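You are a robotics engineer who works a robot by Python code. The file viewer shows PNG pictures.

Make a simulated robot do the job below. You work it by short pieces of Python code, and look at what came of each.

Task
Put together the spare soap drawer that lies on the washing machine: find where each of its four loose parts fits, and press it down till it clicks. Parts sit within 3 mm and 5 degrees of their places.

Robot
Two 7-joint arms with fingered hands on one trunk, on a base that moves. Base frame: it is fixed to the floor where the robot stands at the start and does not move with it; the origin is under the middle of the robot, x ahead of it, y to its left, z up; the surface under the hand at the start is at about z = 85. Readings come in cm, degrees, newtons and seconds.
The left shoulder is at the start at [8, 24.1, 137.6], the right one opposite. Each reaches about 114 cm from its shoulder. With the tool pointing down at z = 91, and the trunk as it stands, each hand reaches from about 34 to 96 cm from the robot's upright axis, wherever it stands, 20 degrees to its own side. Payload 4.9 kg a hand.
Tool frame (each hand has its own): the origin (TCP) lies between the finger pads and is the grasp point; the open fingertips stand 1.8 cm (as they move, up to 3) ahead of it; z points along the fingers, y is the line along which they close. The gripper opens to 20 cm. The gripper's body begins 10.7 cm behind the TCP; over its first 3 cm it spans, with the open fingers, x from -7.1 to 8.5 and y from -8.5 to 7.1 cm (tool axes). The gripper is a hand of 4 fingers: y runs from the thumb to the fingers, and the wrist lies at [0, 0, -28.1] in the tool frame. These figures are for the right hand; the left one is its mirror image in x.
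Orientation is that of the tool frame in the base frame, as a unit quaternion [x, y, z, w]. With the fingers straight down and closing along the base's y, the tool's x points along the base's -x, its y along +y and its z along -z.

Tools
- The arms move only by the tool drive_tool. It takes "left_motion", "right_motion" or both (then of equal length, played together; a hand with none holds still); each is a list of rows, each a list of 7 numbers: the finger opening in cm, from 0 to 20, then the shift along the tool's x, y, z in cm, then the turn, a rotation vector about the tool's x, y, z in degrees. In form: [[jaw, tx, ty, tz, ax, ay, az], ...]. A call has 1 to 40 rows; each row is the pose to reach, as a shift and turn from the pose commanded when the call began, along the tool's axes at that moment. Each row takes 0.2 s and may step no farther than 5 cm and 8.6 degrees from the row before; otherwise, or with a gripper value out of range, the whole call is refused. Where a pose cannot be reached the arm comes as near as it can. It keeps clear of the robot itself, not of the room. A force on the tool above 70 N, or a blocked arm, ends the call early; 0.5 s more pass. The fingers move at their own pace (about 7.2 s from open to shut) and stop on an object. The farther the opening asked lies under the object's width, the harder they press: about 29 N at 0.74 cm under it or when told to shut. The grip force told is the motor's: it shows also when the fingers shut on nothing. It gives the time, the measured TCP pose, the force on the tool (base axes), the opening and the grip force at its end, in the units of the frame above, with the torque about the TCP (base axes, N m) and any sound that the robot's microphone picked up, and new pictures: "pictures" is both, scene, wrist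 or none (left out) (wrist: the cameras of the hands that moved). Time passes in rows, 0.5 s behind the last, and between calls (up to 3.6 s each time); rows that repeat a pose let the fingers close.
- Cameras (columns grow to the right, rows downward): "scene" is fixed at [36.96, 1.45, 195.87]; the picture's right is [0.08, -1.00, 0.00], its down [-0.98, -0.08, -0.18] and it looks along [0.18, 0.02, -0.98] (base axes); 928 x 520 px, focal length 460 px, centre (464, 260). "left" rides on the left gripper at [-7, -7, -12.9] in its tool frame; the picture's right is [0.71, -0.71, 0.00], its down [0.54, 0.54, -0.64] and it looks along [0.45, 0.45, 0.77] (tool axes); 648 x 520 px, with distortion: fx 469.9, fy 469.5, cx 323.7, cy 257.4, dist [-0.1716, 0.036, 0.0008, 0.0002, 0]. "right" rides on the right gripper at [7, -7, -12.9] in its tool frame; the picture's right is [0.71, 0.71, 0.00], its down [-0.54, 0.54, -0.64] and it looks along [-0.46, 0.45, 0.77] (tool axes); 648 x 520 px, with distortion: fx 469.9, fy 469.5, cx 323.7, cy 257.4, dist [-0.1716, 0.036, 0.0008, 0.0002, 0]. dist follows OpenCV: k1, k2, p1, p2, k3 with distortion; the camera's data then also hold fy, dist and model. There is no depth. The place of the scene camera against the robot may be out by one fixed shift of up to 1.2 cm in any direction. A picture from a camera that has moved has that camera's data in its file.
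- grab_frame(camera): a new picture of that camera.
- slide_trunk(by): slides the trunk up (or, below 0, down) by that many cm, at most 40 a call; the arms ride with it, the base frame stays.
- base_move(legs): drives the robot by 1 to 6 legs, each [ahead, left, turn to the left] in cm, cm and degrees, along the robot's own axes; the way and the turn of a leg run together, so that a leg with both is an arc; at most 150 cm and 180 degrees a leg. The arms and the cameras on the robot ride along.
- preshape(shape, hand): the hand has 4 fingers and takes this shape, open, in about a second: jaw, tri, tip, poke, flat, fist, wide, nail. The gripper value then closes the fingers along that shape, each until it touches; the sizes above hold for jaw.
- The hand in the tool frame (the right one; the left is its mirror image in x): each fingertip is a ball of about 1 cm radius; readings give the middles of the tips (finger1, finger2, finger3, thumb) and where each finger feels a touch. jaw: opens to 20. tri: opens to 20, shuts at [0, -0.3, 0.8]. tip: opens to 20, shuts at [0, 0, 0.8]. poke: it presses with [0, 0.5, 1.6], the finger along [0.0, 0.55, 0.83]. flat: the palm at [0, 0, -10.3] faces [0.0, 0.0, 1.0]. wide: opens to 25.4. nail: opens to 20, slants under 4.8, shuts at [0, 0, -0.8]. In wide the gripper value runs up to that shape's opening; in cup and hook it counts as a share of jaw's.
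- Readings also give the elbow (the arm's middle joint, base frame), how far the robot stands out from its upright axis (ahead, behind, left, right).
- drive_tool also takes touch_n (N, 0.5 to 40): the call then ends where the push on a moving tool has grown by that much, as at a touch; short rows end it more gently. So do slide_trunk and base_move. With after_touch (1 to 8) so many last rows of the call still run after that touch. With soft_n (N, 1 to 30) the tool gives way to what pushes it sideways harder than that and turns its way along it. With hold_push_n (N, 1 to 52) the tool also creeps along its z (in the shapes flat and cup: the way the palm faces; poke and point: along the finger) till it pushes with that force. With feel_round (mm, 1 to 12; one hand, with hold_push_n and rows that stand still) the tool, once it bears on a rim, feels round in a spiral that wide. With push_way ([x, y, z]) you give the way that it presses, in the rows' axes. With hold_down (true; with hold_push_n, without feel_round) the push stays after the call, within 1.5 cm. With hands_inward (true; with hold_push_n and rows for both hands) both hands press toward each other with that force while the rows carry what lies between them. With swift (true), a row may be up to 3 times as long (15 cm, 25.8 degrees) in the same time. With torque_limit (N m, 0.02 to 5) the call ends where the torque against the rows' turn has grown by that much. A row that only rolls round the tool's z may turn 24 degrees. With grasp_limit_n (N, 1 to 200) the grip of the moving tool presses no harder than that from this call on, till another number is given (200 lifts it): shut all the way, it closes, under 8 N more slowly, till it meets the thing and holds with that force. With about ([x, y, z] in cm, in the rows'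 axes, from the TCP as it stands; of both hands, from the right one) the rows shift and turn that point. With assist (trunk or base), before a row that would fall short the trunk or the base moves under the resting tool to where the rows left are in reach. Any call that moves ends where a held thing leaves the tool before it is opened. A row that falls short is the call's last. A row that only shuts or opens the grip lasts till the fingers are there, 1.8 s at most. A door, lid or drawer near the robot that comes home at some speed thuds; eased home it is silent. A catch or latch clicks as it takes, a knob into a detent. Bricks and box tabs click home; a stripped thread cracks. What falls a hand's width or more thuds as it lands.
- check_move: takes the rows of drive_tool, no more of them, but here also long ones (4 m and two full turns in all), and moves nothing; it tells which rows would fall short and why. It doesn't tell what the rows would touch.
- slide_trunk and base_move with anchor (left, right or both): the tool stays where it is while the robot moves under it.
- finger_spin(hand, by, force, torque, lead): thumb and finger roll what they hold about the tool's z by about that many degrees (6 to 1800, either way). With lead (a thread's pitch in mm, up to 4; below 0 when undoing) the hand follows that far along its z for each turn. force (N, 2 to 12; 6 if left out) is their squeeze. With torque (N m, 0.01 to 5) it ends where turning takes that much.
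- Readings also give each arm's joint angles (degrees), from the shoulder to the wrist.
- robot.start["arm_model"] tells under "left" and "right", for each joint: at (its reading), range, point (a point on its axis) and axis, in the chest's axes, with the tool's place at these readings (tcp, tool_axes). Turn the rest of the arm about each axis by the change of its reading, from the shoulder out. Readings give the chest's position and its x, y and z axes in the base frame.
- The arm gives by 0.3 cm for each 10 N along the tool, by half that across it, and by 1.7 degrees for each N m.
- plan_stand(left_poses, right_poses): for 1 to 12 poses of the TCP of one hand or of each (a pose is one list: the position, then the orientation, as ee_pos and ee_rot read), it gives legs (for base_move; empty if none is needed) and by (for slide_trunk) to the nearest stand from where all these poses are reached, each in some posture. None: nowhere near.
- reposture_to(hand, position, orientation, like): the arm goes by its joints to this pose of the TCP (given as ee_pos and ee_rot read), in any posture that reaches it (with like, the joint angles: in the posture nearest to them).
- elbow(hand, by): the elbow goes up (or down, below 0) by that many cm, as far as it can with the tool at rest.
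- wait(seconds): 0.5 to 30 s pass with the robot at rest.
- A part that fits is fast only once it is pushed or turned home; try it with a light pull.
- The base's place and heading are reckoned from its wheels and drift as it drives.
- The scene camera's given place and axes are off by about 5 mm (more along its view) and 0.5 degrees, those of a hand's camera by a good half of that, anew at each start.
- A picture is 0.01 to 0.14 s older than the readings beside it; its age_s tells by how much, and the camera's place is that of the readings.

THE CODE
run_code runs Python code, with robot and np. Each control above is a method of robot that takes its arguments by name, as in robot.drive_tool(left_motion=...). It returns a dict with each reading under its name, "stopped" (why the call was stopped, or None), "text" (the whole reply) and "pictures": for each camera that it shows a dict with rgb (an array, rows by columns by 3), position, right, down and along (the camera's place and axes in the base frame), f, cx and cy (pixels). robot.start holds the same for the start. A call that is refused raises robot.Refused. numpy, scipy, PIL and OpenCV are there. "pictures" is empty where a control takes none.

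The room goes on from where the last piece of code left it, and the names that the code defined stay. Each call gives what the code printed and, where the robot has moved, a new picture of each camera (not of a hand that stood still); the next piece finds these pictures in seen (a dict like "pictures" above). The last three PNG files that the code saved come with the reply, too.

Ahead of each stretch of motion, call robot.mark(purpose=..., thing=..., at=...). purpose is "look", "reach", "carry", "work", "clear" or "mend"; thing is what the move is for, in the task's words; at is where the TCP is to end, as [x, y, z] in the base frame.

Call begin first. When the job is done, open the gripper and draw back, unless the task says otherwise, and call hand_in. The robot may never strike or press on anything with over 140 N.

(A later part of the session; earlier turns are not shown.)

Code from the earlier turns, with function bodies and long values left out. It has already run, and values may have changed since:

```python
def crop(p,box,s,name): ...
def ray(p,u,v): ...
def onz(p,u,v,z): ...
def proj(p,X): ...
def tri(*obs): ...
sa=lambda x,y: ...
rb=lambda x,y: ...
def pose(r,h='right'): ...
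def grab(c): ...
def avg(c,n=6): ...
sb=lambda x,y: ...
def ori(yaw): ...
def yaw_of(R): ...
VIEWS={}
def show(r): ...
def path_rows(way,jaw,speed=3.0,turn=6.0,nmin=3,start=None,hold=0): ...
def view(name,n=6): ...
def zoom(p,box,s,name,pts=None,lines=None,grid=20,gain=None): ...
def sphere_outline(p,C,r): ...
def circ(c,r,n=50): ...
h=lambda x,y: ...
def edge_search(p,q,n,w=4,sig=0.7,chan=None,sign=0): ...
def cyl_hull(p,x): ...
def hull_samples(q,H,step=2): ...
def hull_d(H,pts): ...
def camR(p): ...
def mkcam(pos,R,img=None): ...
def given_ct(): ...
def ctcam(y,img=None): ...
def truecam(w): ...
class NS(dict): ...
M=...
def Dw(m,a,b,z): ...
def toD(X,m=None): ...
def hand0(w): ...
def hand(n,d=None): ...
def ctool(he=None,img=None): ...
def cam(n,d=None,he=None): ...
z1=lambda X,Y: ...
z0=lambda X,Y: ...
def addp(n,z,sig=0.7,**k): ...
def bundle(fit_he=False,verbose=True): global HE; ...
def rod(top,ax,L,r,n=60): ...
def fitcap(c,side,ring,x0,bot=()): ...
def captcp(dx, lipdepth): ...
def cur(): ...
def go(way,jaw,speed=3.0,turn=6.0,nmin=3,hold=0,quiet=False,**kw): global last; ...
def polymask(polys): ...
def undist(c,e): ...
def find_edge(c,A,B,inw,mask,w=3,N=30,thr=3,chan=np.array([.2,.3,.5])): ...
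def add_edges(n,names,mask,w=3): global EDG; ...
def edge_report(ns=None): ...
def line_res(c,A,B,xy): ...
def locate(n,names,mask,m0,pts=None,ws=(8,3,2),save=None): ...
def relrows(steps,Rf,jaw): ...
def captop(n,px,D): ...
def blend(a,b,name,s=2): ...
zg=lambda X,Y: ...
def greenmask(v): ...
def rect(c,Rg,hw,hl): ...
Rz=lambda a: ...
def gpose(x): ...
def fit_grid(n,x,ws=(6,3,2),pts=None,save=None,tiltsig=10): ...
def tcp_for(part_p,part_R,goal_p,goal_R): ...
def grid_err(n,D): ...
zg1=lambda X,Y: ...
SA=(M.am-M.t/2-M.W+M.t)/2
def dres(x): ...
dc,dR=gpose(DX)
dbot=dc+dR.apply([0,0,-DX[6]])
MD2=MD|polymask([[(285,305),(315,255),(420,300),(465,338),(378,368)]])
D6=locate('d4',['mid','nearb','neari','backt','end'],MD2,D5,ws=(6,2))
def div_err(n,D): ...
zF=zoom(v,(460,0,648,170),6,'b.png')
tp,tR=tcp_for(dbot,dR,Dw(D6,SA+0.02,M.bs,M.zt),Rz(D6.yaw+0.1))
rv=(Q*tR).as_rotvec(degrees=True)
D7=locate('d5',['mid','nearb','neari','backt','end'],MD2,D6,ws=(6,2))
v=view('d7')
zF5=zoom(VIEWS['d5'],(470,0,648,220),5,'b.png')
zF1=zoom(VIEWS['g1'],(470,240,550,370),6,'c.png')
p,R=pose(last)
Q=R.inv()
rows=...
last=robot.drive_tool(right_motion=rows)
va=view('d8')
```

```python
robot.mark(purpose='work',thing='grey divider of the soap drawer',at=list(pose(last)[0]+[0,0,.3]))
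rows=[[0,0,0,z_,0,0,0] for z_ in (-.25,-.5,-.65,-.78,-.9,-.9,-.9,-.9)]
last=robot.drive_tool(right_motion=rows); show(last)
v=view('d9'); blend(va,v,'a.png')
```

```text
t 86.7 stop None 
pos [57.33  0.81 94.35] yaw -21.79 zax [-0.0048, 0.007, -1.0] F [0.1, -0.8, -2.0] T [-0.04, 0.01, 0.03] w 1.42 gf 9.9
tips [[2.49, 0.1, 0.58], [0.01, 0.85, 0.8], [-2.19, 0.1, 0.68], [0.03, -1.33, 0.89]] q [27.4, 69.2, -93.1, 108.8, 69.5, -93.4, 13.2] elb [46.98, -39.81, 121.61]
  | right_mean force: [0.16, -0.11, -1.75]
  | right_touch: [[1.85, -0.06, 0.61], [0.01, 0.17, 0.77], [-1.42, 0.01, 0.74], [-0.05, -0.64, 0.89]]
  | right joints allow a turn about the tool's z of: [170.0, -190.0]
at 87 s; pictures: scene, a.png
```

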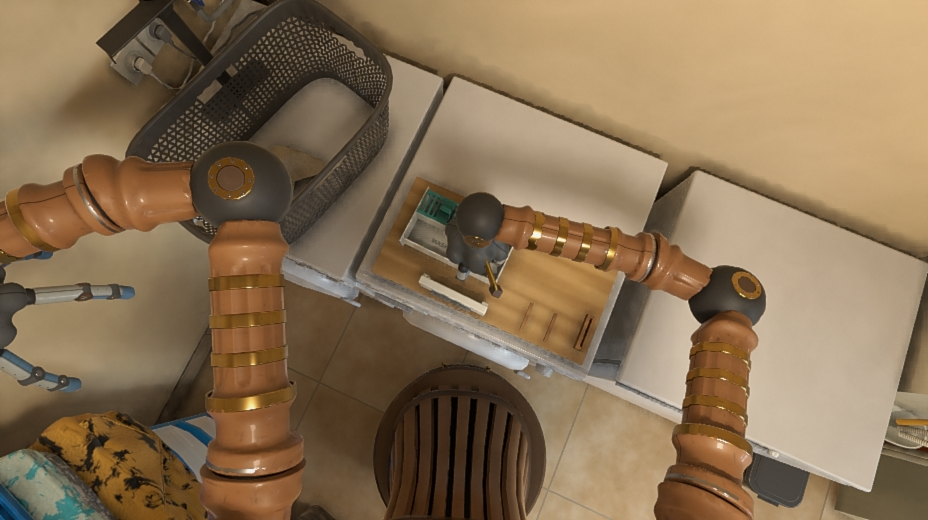

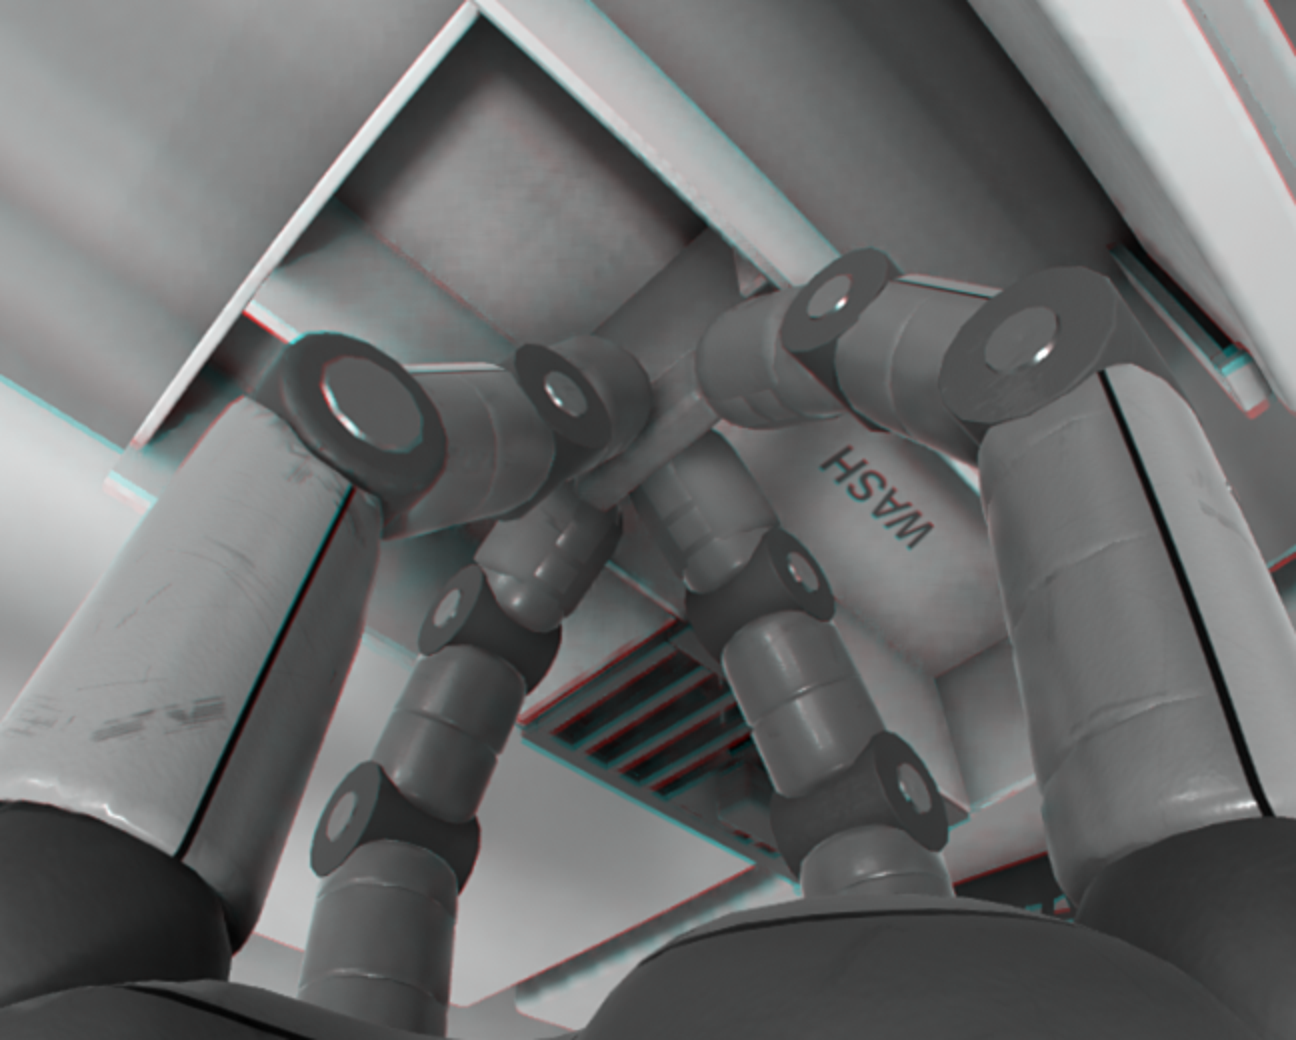

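```python
rows=[[0,0,0,z_,0,0,0] for z_ in (-.15,-.3,-.3,-.3,-.3)]
last=robot.drive_tool(right_motion=rows); show(last)
v=view('d10'); blend(va,v,'a.png')
c4_,c5_=cam('d4'),cam('d5')
for nm,a,b in [('cap outer back top',(657,913),(776,1048)),('cap inner back top',(583,798),(708,940)),('cap inner back bot',(562,771),(683,914)),('lip bottom',(343,543),(420,628))]:
    X,e=tri((c4_,*zF(*a)),(c5_,*zF5(*b))); print(nm,X,toD(X),e)
X,e=tri((c4_,*zF(343,543)),(c5_,*zF5(420,628)),(cam('c4'),586,64)); print('lip bottom',X,toD(X),e)
X,e=tri((cam('g1'),*zF1(107,184)),(cam('cap1'),*z1(815,143))); print('right rail bottom outer',X,toD(X),e)
for z in (93,93.5,94,94.5): print(z,[toD(onz(c4_,*zF(*q),z)) for q in [(772,922),(958,785),(492,0),(170,0)]],toD(onz(c5_,*zF5(607,0),z)))
print([toD(onz(c4_,*zF(*q),86.95)) for q in [(40,0),(435,545)]])
```

```text
t 87.8 stop None 
pos [57.4   0.85 94.76] yaw -21.79 zax [-0.0051, 0.0051, -1.0] F [-0.5, 0.3, -3.2] T [-0.02, 0.01, -0.04] w 1.43 gf 10.5
tips [[2.49, 0.1, 0.58], [0.01, 0.85, 0.8], [-2.15, 0.11, 0.58], [0.03, -1.33, 0.89]] q [27.4, 69.3, -92.9, 109.1, 69.7, -93.7, 13.3] elb [47.01, -39.67, 122.03]
  | right_mean force: [0.02, 0.07, -2.0]
  | right_touch: [[1.86, -0.01, 0.65], [-0.02, 0.15, 0.65], [-1.41, 0.1, 0.59], [0.05, -0.56, 0.98]]
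  | right joints allow a turn about the tool's z of: [170.0, -190.0]
cap outer back top [52.31 11.65 93.05] [-10.9   -8.02  93.05] [0.02, 0.02]
cap inner back top [51.84 10.48 92.92] [-10.95  -9.27  92.92] [0.01, 0.01]
cap inner back bot [51.78 10.29 92.75] [-10.94  -9.48  92.75] [0.01, 0.01]
lip bottom [51.78 10.25 87.64] [-10.93  -9.51  87.64] [0.0, 0.0]
lip bottom [51.87 10.55 87.2 ] [-10.95  -9.2   87.2 ] [0.06, 0.02, 0.07]
right rail bottom outer [46.61 -2.94 86.94] [-11.42 -23.68  86.94] [0.01, 0.01]
93 [array([-11.58,  -7.19,  93.  ]), array([-13.4 ,  -7.18,  93.  ]), array([-13.68, -14.96,  93.  ]), array([-12.  , -16.48,  93.  ])] [-13.74 -15.9   93.  ]
93.5 [array([-11.54,  -7.6 ,  93.5 ]), array([-13.3 ,  -7.59,  93.5 ]), array([-13.58, -15.17,  93.5 ]), array([-11.95, -16.65,  93.5 ])] [-13.6  -16.16  93.5 ]
94 [array([-11.49,  -8.  ,  94.  ]), array([-13.21,  -7.99,  94.  ]), array([-13.48, -15.39,  94.  ]), array([-11.89, -16.82,  94.  ])] [-13.46 -16.41  94.  ]
94.5 [array([-11.44,  -8.41,  94.5 ]), array([-13.11,  -8.4 ,  94.5 ]), array([-13.37, -15.6 ,  94.5 ]), array([-11.83, -17.  ,  94.5 ])] [-13.32 -16.67  94.5 ]
[array([-11.87, -15.16,  86.95]), array([-11.63,  -8.47,  86.95])]
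at 88 s; pictures: scene, a.png
```

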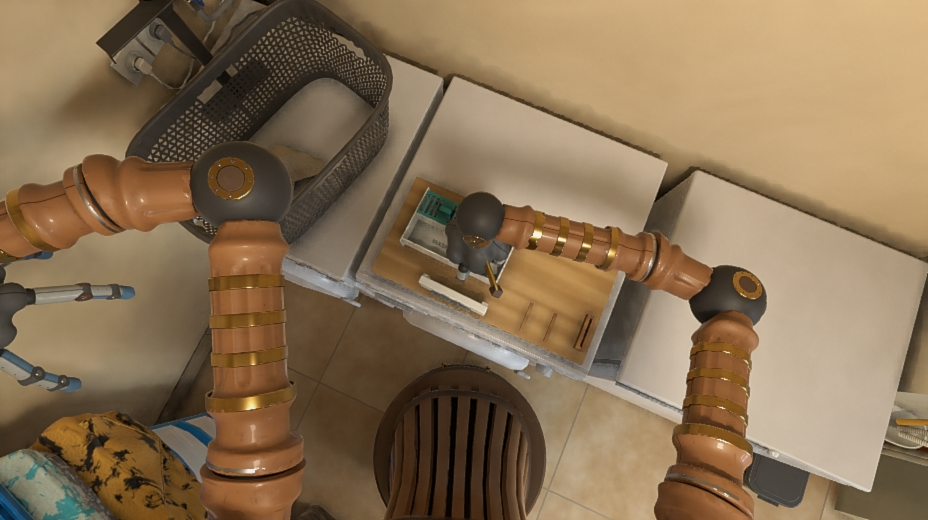

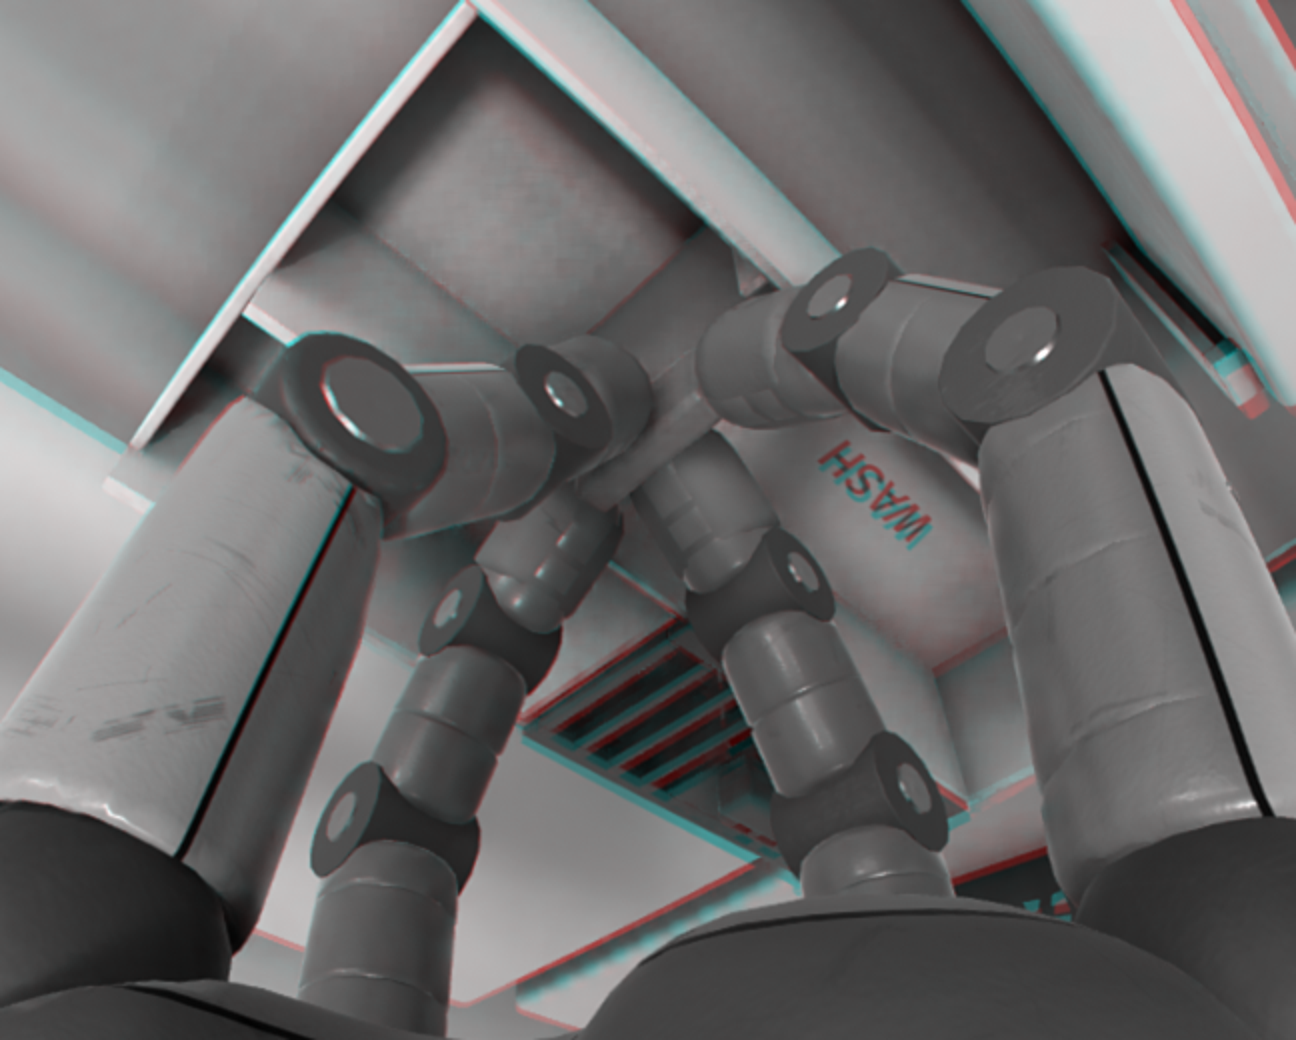

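```python
p,R=pose(last)
FC=np.array([47.95,4.95,93.6]); FY=-21.3
tg=FC+Rz(FY).apply([0,-2.3,4.2])
way=[(p+[-.1,0,2.6],ori(-20)),((p+tg)/2+[0,0,2.8],ori(46)),(tg,ori(FY+135))]
rows=path_rows(way,6,speed=1.2,turn=8.2); print(len(rows)); ck=robot.check_move(right_motion=rows)['text']; print(ck)
if ck.startswith('every row'):
    robot.mark(purpose='clear',thing='grey divider of the soap drawer',at=list(p+[0,0,-.45]))
    last=robot.drive_tool(right_motion=[[0,0,0,.25,0,0,0],[0,0,0,.48,0,0,0],[4.6,0,0,.48,0,0,0]])
    print(last['right_fingertips'],last['right_contact_force'],last['stopped'],'heard' in last['text'])
    tp_=np.array(last['right_fingertips'])
    if tp_[0,0]>2.9 and tp_[2,0]<-2.7 and tp_[1,1]>2:
        robot.mark(purpose='reach',thing='front panel of the soap drawer',at=list(tg+[0,0,-3.9]))
        go(way,6,speed=1.2,turn=8.2)
        v=view('f1'); zA=zoom(v,(0,0,648,520),2,'a.png',grid=50)
        S5=avg('scene'); crop(S5,(380,160,630,380),4,'b.png')
```

```text
25
every row is in reach
right fingertips at the last pose, as now bent (base frame): [[48.1, 0.6, 97.3], [46.3, 2.5, 97.1], [46.2, 4.7, 97.3], [48.3, 3.4, 97.0]]
[[3.9, 0.01, 1.06], [-0.02, 3.18, 0.77], [-3.53, -0.02, 0.91], [0.0, -3.29, 0.75]] [-0.4, -0.8, 3.3] None True
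Traceback (most recent call last):
  File "code56", line 14, in <module>
    go(way,6,speed=1.2,turn=8.2)
    ~~^^^^^^^^^^^^^^^^^^^^^^^^^^
  File "code20", line 13, in go
    last=robot.drive_tool(right_motion=rows,**kw)
Refused: row 10 steps farther than a row can; nothing moved
at 91 s; pictures: scene, right
```

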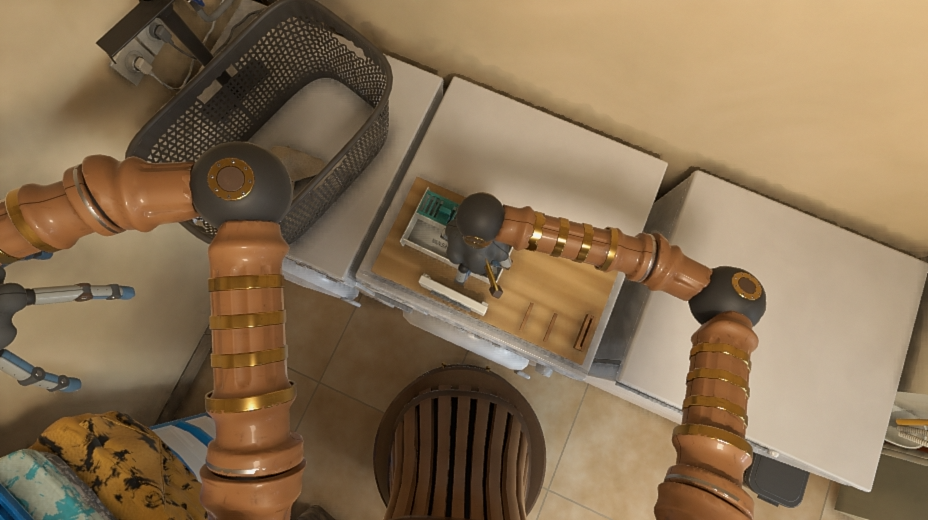

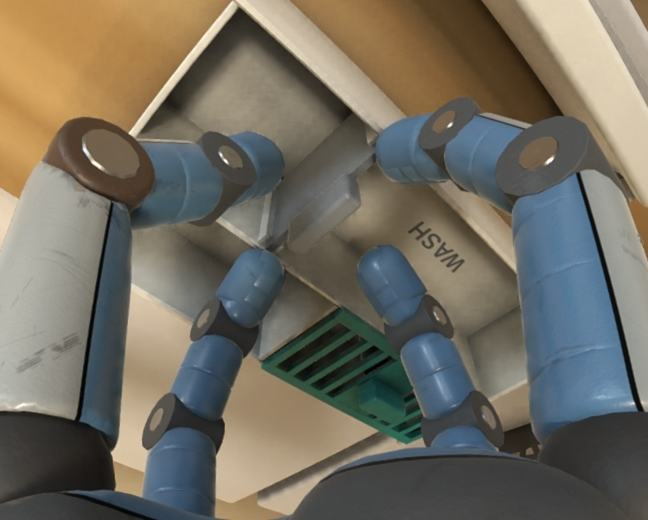

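```python
show(last)
v=view('d11'); zoom(v,(230,90,430,280),6,'a.png'); blend(VIEWS['d8'],v,'b.png')
```

```text
t 90.7 stop None 
pos [57.38  0.81 94.52] yaw -21.79 zax [-0.0048, 0.007, -1.0] F [-0.4, -0.8, 3.3] T [-0.01, 0.04, 0.05] w 4.76 gf 0.1
tips [[3.9, 0.01, 1.06], [-0.02, 3.18, 0.77], [-3.53, -0.02, 0.91], [0.0, -3.29, 0.75]] q [27.5, 69.1, -93.1, 108.9, 69.4, -93.5, 13.1] elb [46.73, -39.84, 121.7]
  | right_touch: [[3.77, 0.28, 2.06], -, [-3.36, -0.33, 2.06], -]
  | right joints allow a turn about the tool's z of: [170.0, -190.0]
  | heard: pop
at 91 s; pictures: a.png, b.png
```

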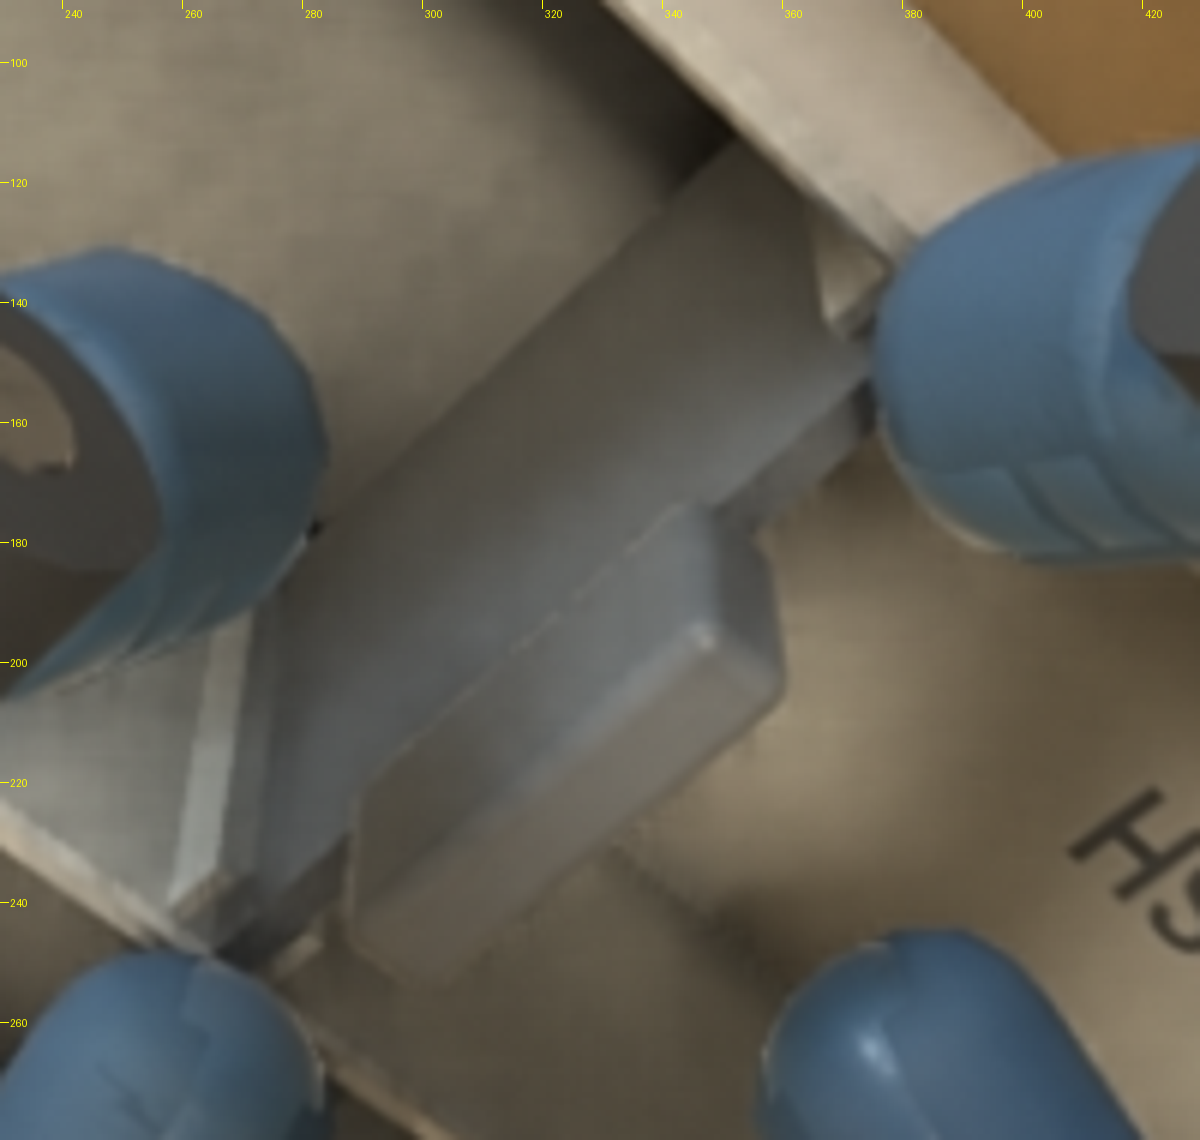

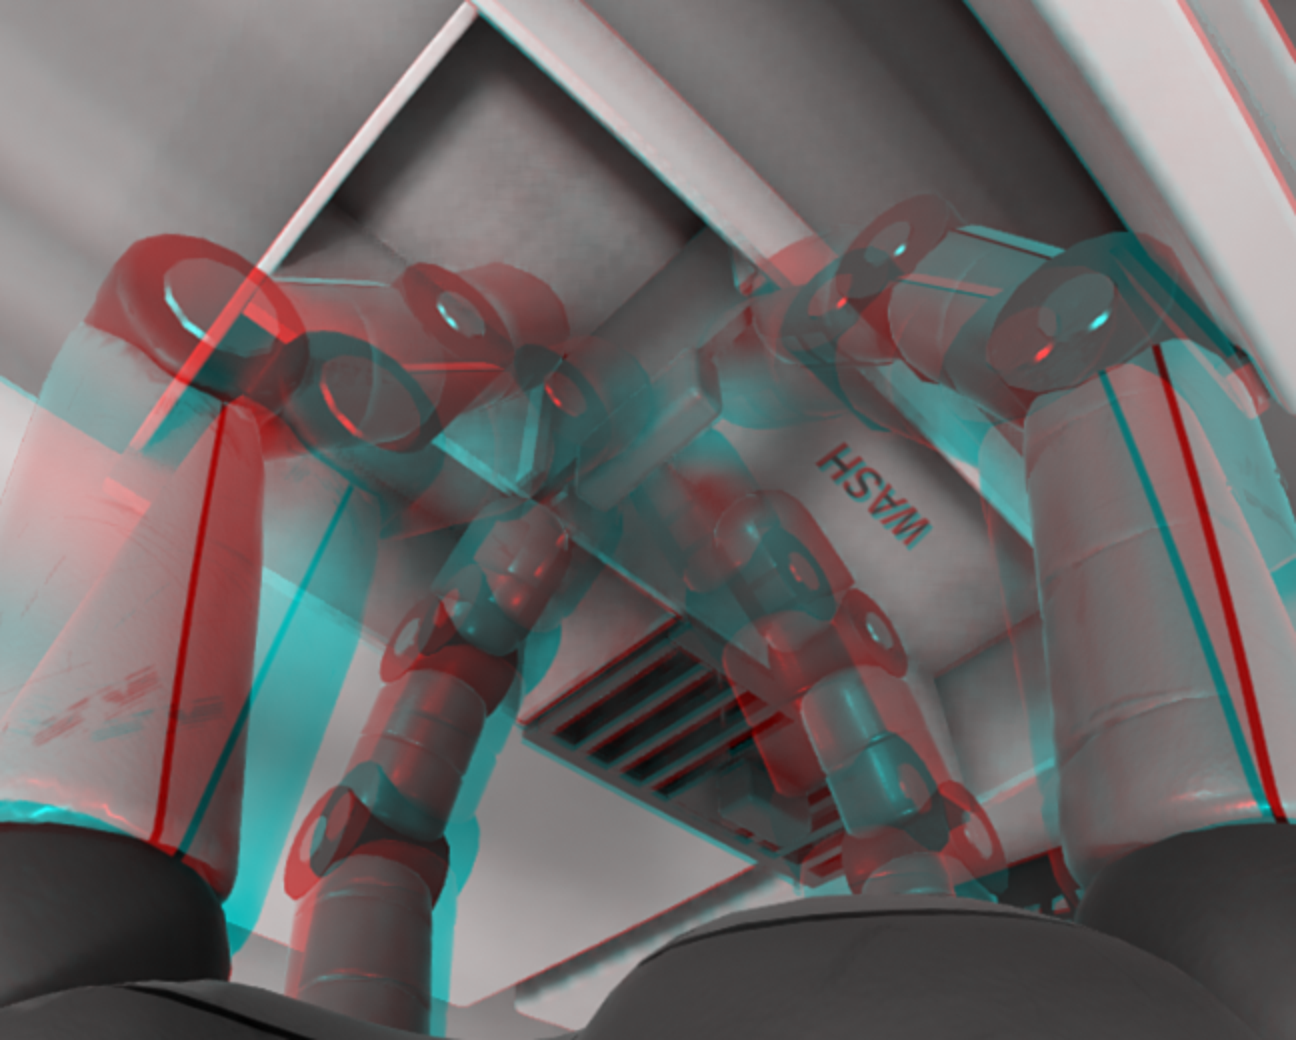

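```python
robot.mark(purpose='mend',thing='grey divider of the soap drawer',at=[57.38,0.82,94.3])
last=robot.drive_tool(right_motion=[[4.2,0,0,-.25,0,0,0],[3.6,0,0,-.2,0,0,0],[3.2,0,0,-.1,0,0,0],[0,0,0,-.1,0,0,0],[0,0,0,-.1,0,0,0],[0,0,0,-.1,0,0,0]],grasp_limit_n=8); show(last)
v=view('d12'); blend(VIEWS['d8'],v,'b.png')
```

```text
t 106.4 stop None 
pos [57.39  0.89 94.58] yaw -21.79 zax [-0.0048, 0.007, -1.0] F [-0.4, 0.6, -1.7] T [0.01, 0.02, 0.02] w 4.63 gf 7.8
tips [[3.84, 0.0, 1.02], [0.07, 2.17, 0.28], [-3.53, -0.02, 0.91], [0.05, -2.53, 0.46]] q [27.4, 69.1, -93.0, 108.9, 69.4, -93.6, 13.2] elb [46.88, -39.64, 121.43]
  | right_mean force: [-0.05, -0.2, -1.79]
  | right_touch: [[3.69, 0.2, 2.12], -, [-3.47, -0.16, 1.99], -]
  | right joints allow a turn about the tool's z of: [170.0, -190.0]
at 109 s; pictures: scene, b.png
```

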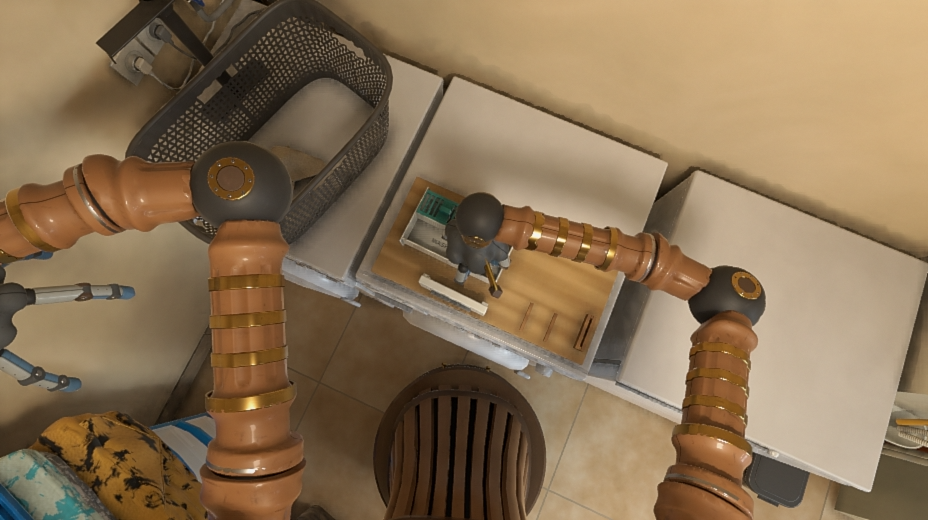

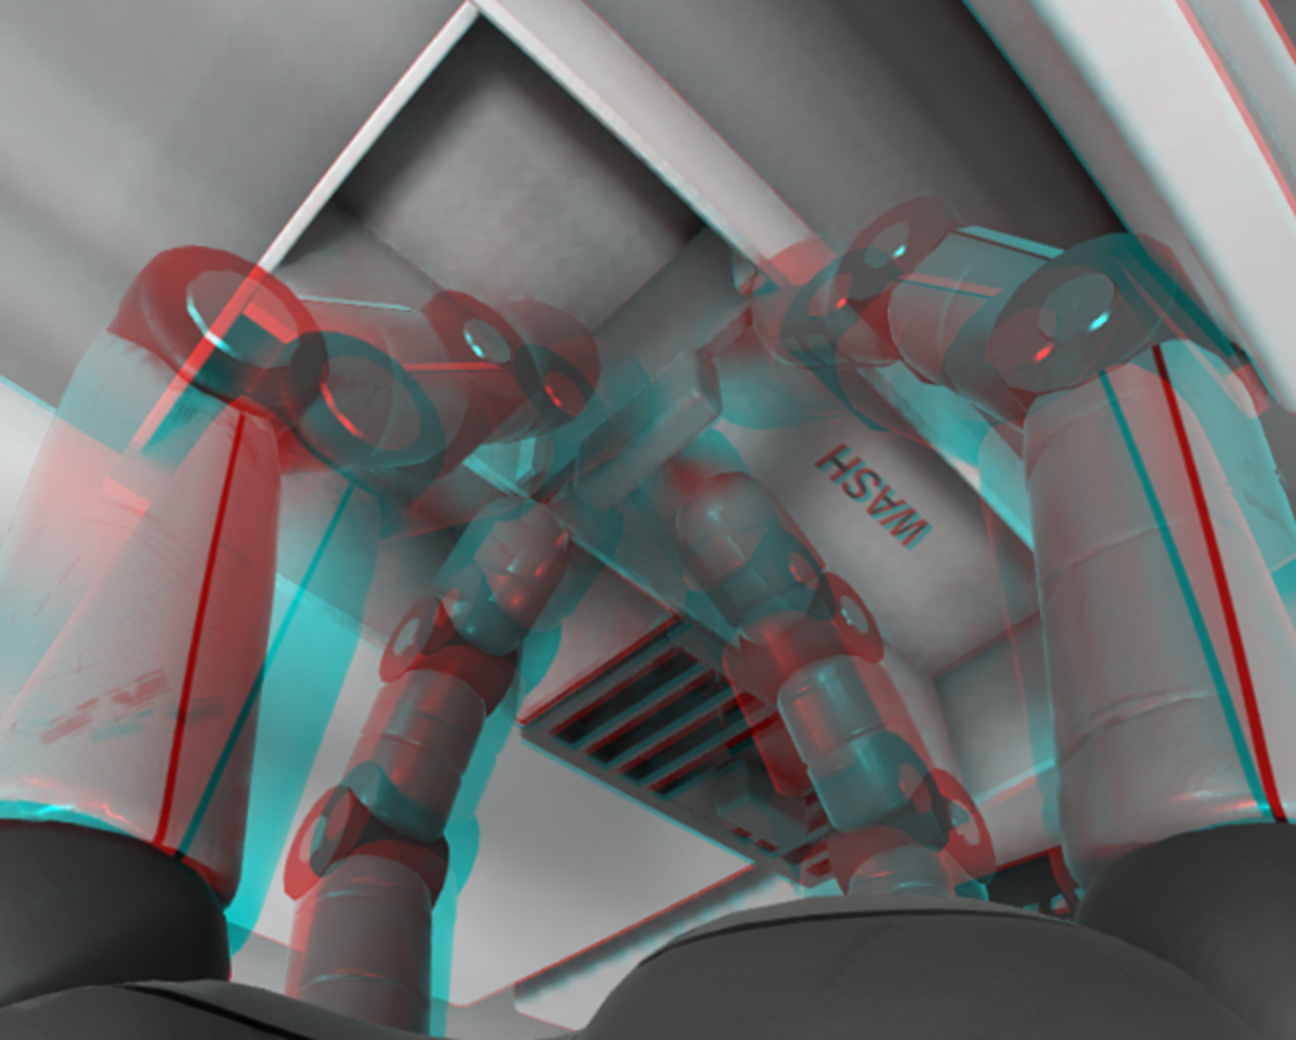

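```python
last=robot.drive_tool(right_motion=[[5.6,0,0,0,0,0,0],[5.6,0,0,-.4,0,0,0],[5.6,0,0,-.8,0,0,0],[3.5,0,0,-.8,0,0,0]]); show(last)
v=view('d13'); zoom(v,(230,90,430,280),6,'a.png')
```

```text
t 113.6 stop None 
pos [57.39  0.91 95.32] yaw -21.79 zax [-0.0048, 0.007, -1.0] F [0.2, 0.5, 1.1] T [0.0, 0.0, -0.01] w 3.44 gf 0.0
tips [[2.42, 0.01, 0.74], [0.05, 2.43, 0.71], [-2.41, 0.03, 0.74], [-0.01, -2.48, 0.83]] q [27.3, 69.5, -92.3, 109.3, 70.0, -94.2, 13.4] elb [47.11, -39.45, 121.73]
  | right joints allow a turn about the tool's z of: [170.0, -190.0]
at 114 s; pictures: scene, right, a.png
```

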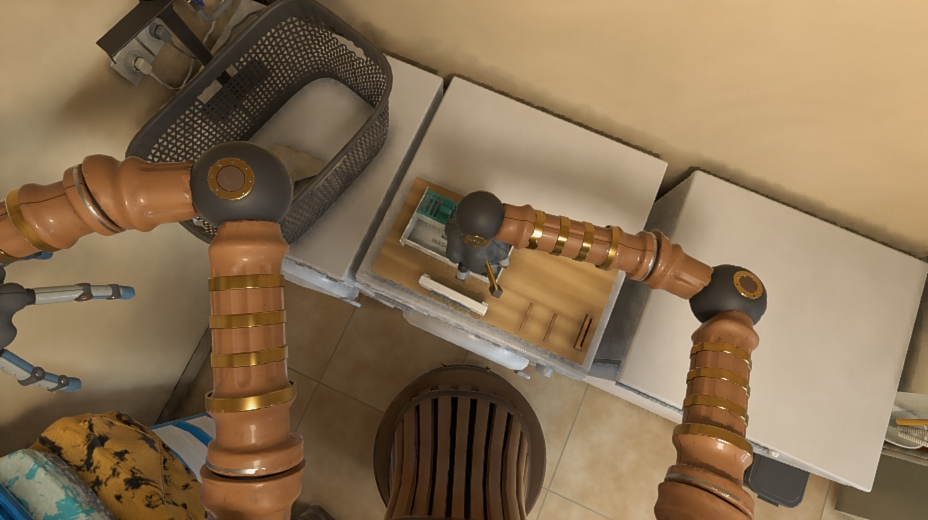

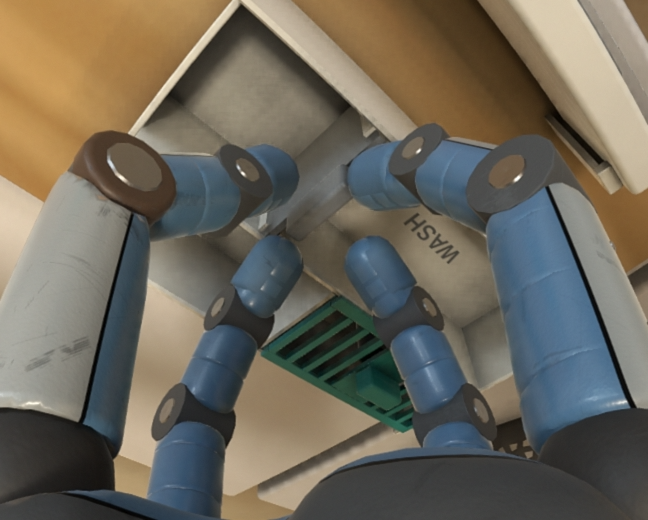

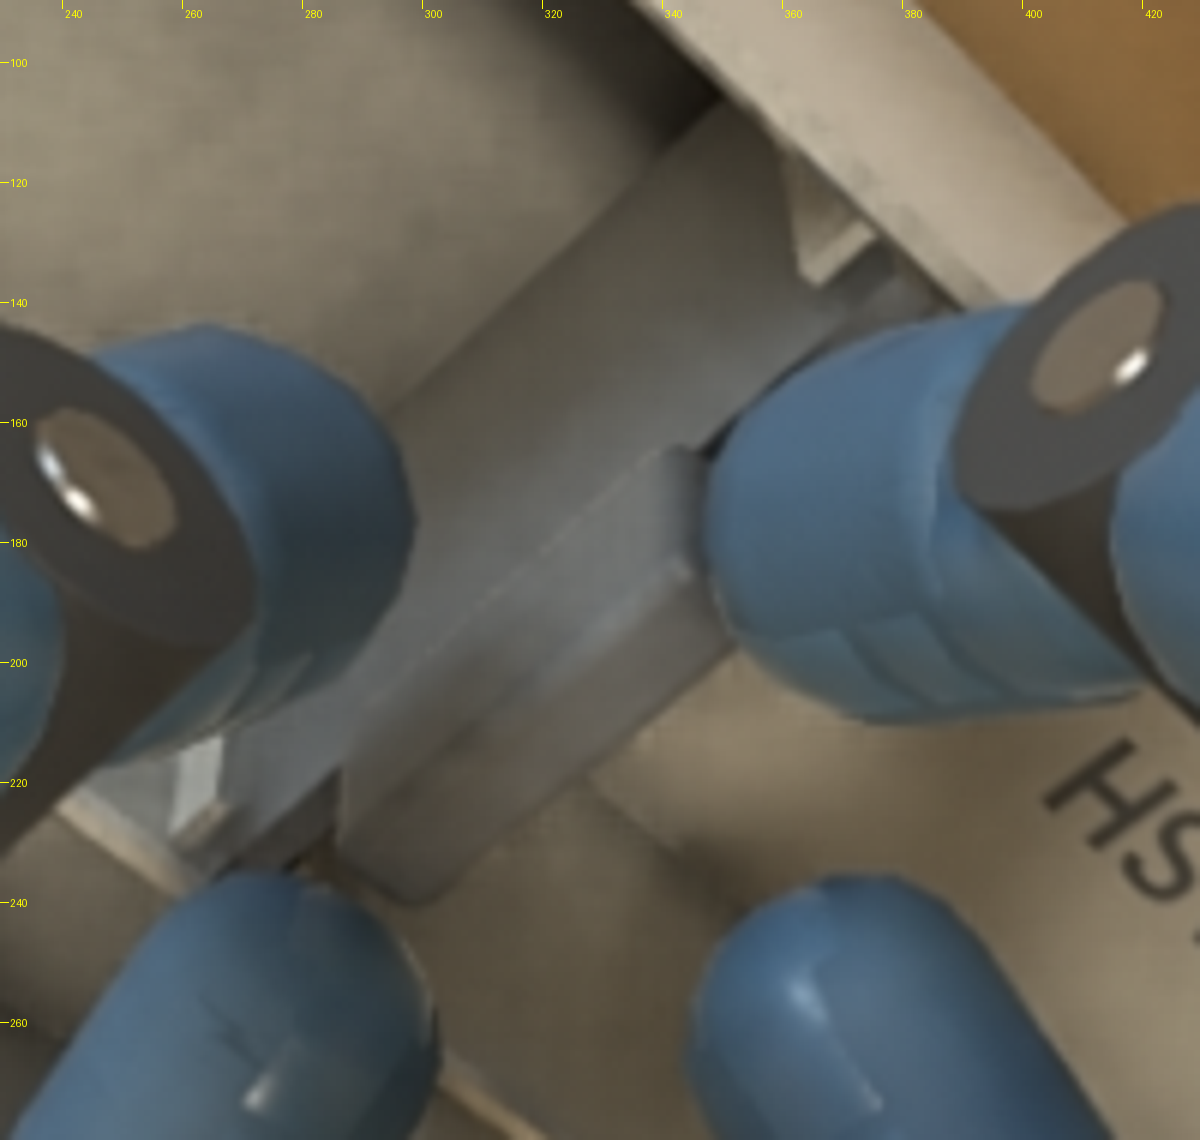

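```python
last=robot.drive_tool(right_motion=[[3.9,0,0,.2,0,0,0],[3.9,0,0,.55,0,0,0],[3.9,0,0,.9,0,0,0],[0,0,0,.9,0,0,0],[0,0,0,.9,0,0,0],[0,0,0,.9,0,0,0]],grasp_limit_n=10); show(last)
v=view('d14'); blend(VIEWS['d8'],v,'b.png')
```

```text
t 117.1 stop None 
pos [57.42  0.85 94.44] yaw -21.79 zax [-0.0048, 0.007, -1.0] F [0.7, -0.1, -0.3] T [-0.03, -0.01, -0.05] w 1.31 gf 10.2
tips [[2.42, 0.01, 0.74], [0.01, 0.98, 0.81], [-2.2, 0.0, 0.75], [0.0, -1.17, 0.8]] q [27.5, 69.4, -93.6, 108.8, 69.6, -93.0, 13.3] elb [46.88, -39.72, 121.88]
  | right_mean force: [-0.54, -0.43, -0.02]
  | right_touch: [[1.67, 0.02, 0.73], [0.01, 0.3, 0.74], [-1.59, -0.02, 0.8], [0.01, -0.42, 0.75]]
  | right joints allow a turn about the tool's z of: [170.0, -190.0]
  | heard: snap
at 117 s; pictures: scene, right, b.png
```

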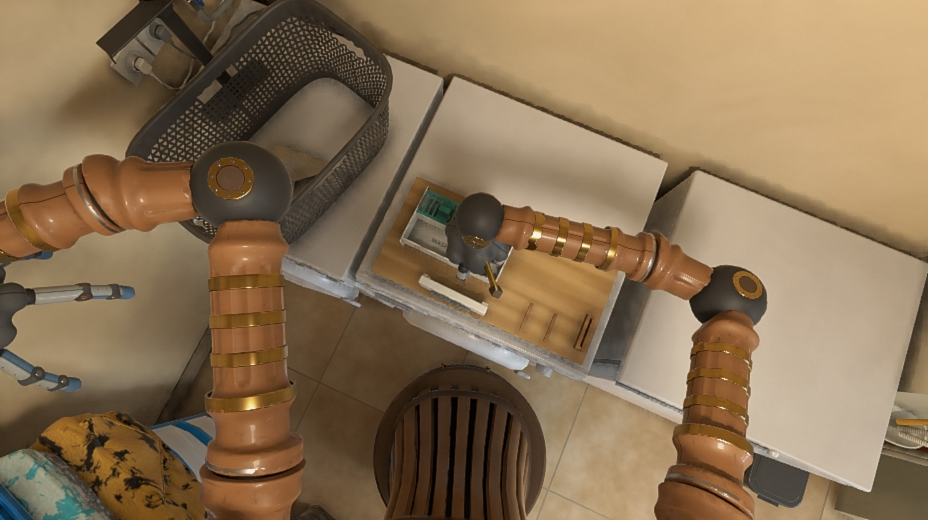

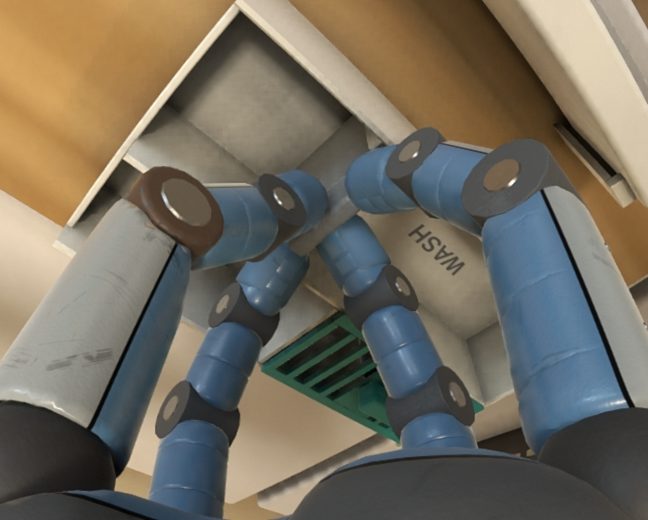

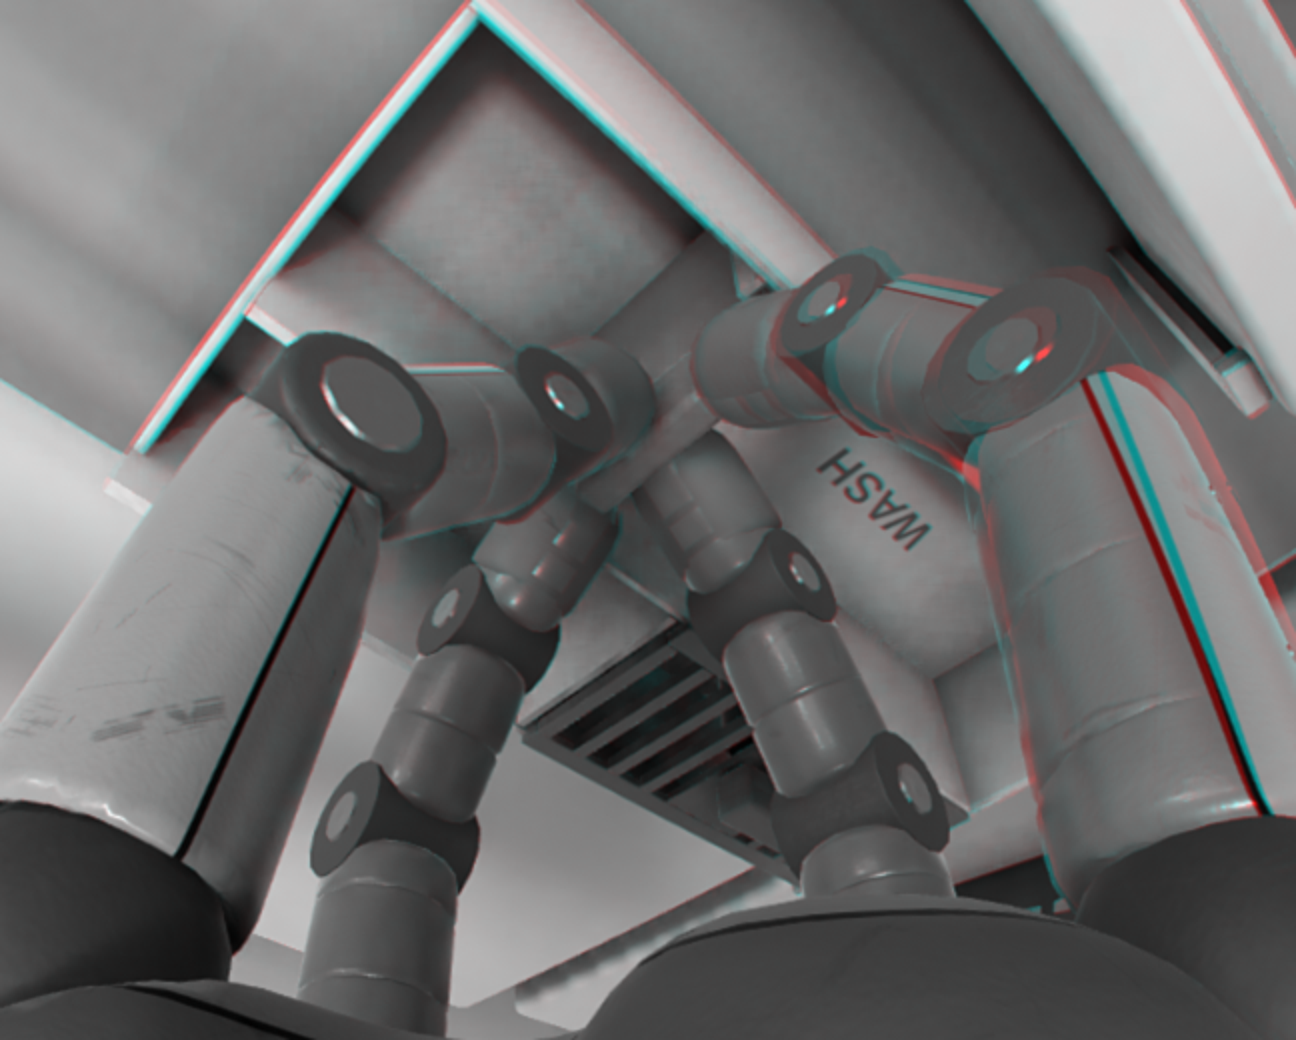

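```python
robot.mark(purpose='work',thing='grey divider of the soap drawer',at=list(pose(last)[0]))
rows=[[0,0,0,z_,0,0,0] for z_ in (.2,.4,.6,.7,.7,.7)]
last=robot.drive_tool(right_motion=rows); show(last)
va=view('d15')
rows=[[0,0,0,z_,0,0,0] for z_ in (-.3,-.6,-.9,-1.15,-1.25,-1.25,-1.25,-1.25)]
last=robot.drive_tool(right_motion=rows); show(last)
v=view('d16'); blend(va,v,'a.png')
```

```text
t 118.4 stop None 
pos [57.29  0.93 94.26] yaw -21.79 zax [-0.0028, 0.0066, -1.0] F [-1.1, -1.5, 14.7] T [-0.01, 0.02, 0.02] w 1.4 gf 9.8
tips [[2.42, 0.01, 0.74], [0.01, 0.98, 0.81], [-2.2, 0.0, 0.75], [0.0, -1.17, 0.8]] q [27.5, 69.3, -93.5, 108.6, 69.4, -92.9, 13.1] elb [46.84, -39.41, 121.84]
  | right_mean force: [-1.66, -0.64, 14.22]
  | right_touch: [[1.9, 0.0, 1.07], [0.05, 0.35, 0.82], [-1.76, 0.0, 1.15], [0.04, -0.48, 0.77]]
  | right joints allow a turn about the tool's z of: [170.0, -190.0]
t 120.2 stop None 
pos [57.38  0.82 95.15] yaw -21.79 zax [-0.0051, 0.0051, -1.0] F [0.3, -0.1, -1.9] T [-0.07, 0.0, 0.03] w 1.35 gf 10.1
tips [[2.42, 0.01, 0.74], [0.01, 0.98, 0.81], [-2.15, 0.11, 0.69], [0.0, -1.17, 0.8]] q [27.4, 69.6, -92.9, 109.0, 70.0, -93.6, 13.4] elb [47.08, -40.0, 121.99]
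  | right_mean force: [0.19, 0.14, -1.98]
  | right_touch: [[1.68, 0.0, 0.82], [-0.02, 0.25, 0.87], [-1.51, 0.07, 0.62], [0.01, -0.49, 0.83]]
  | right joints allow a turn about the tool's z of: [170.0, -190.0]
at 120 s; pictures: scene, right, a.png
```

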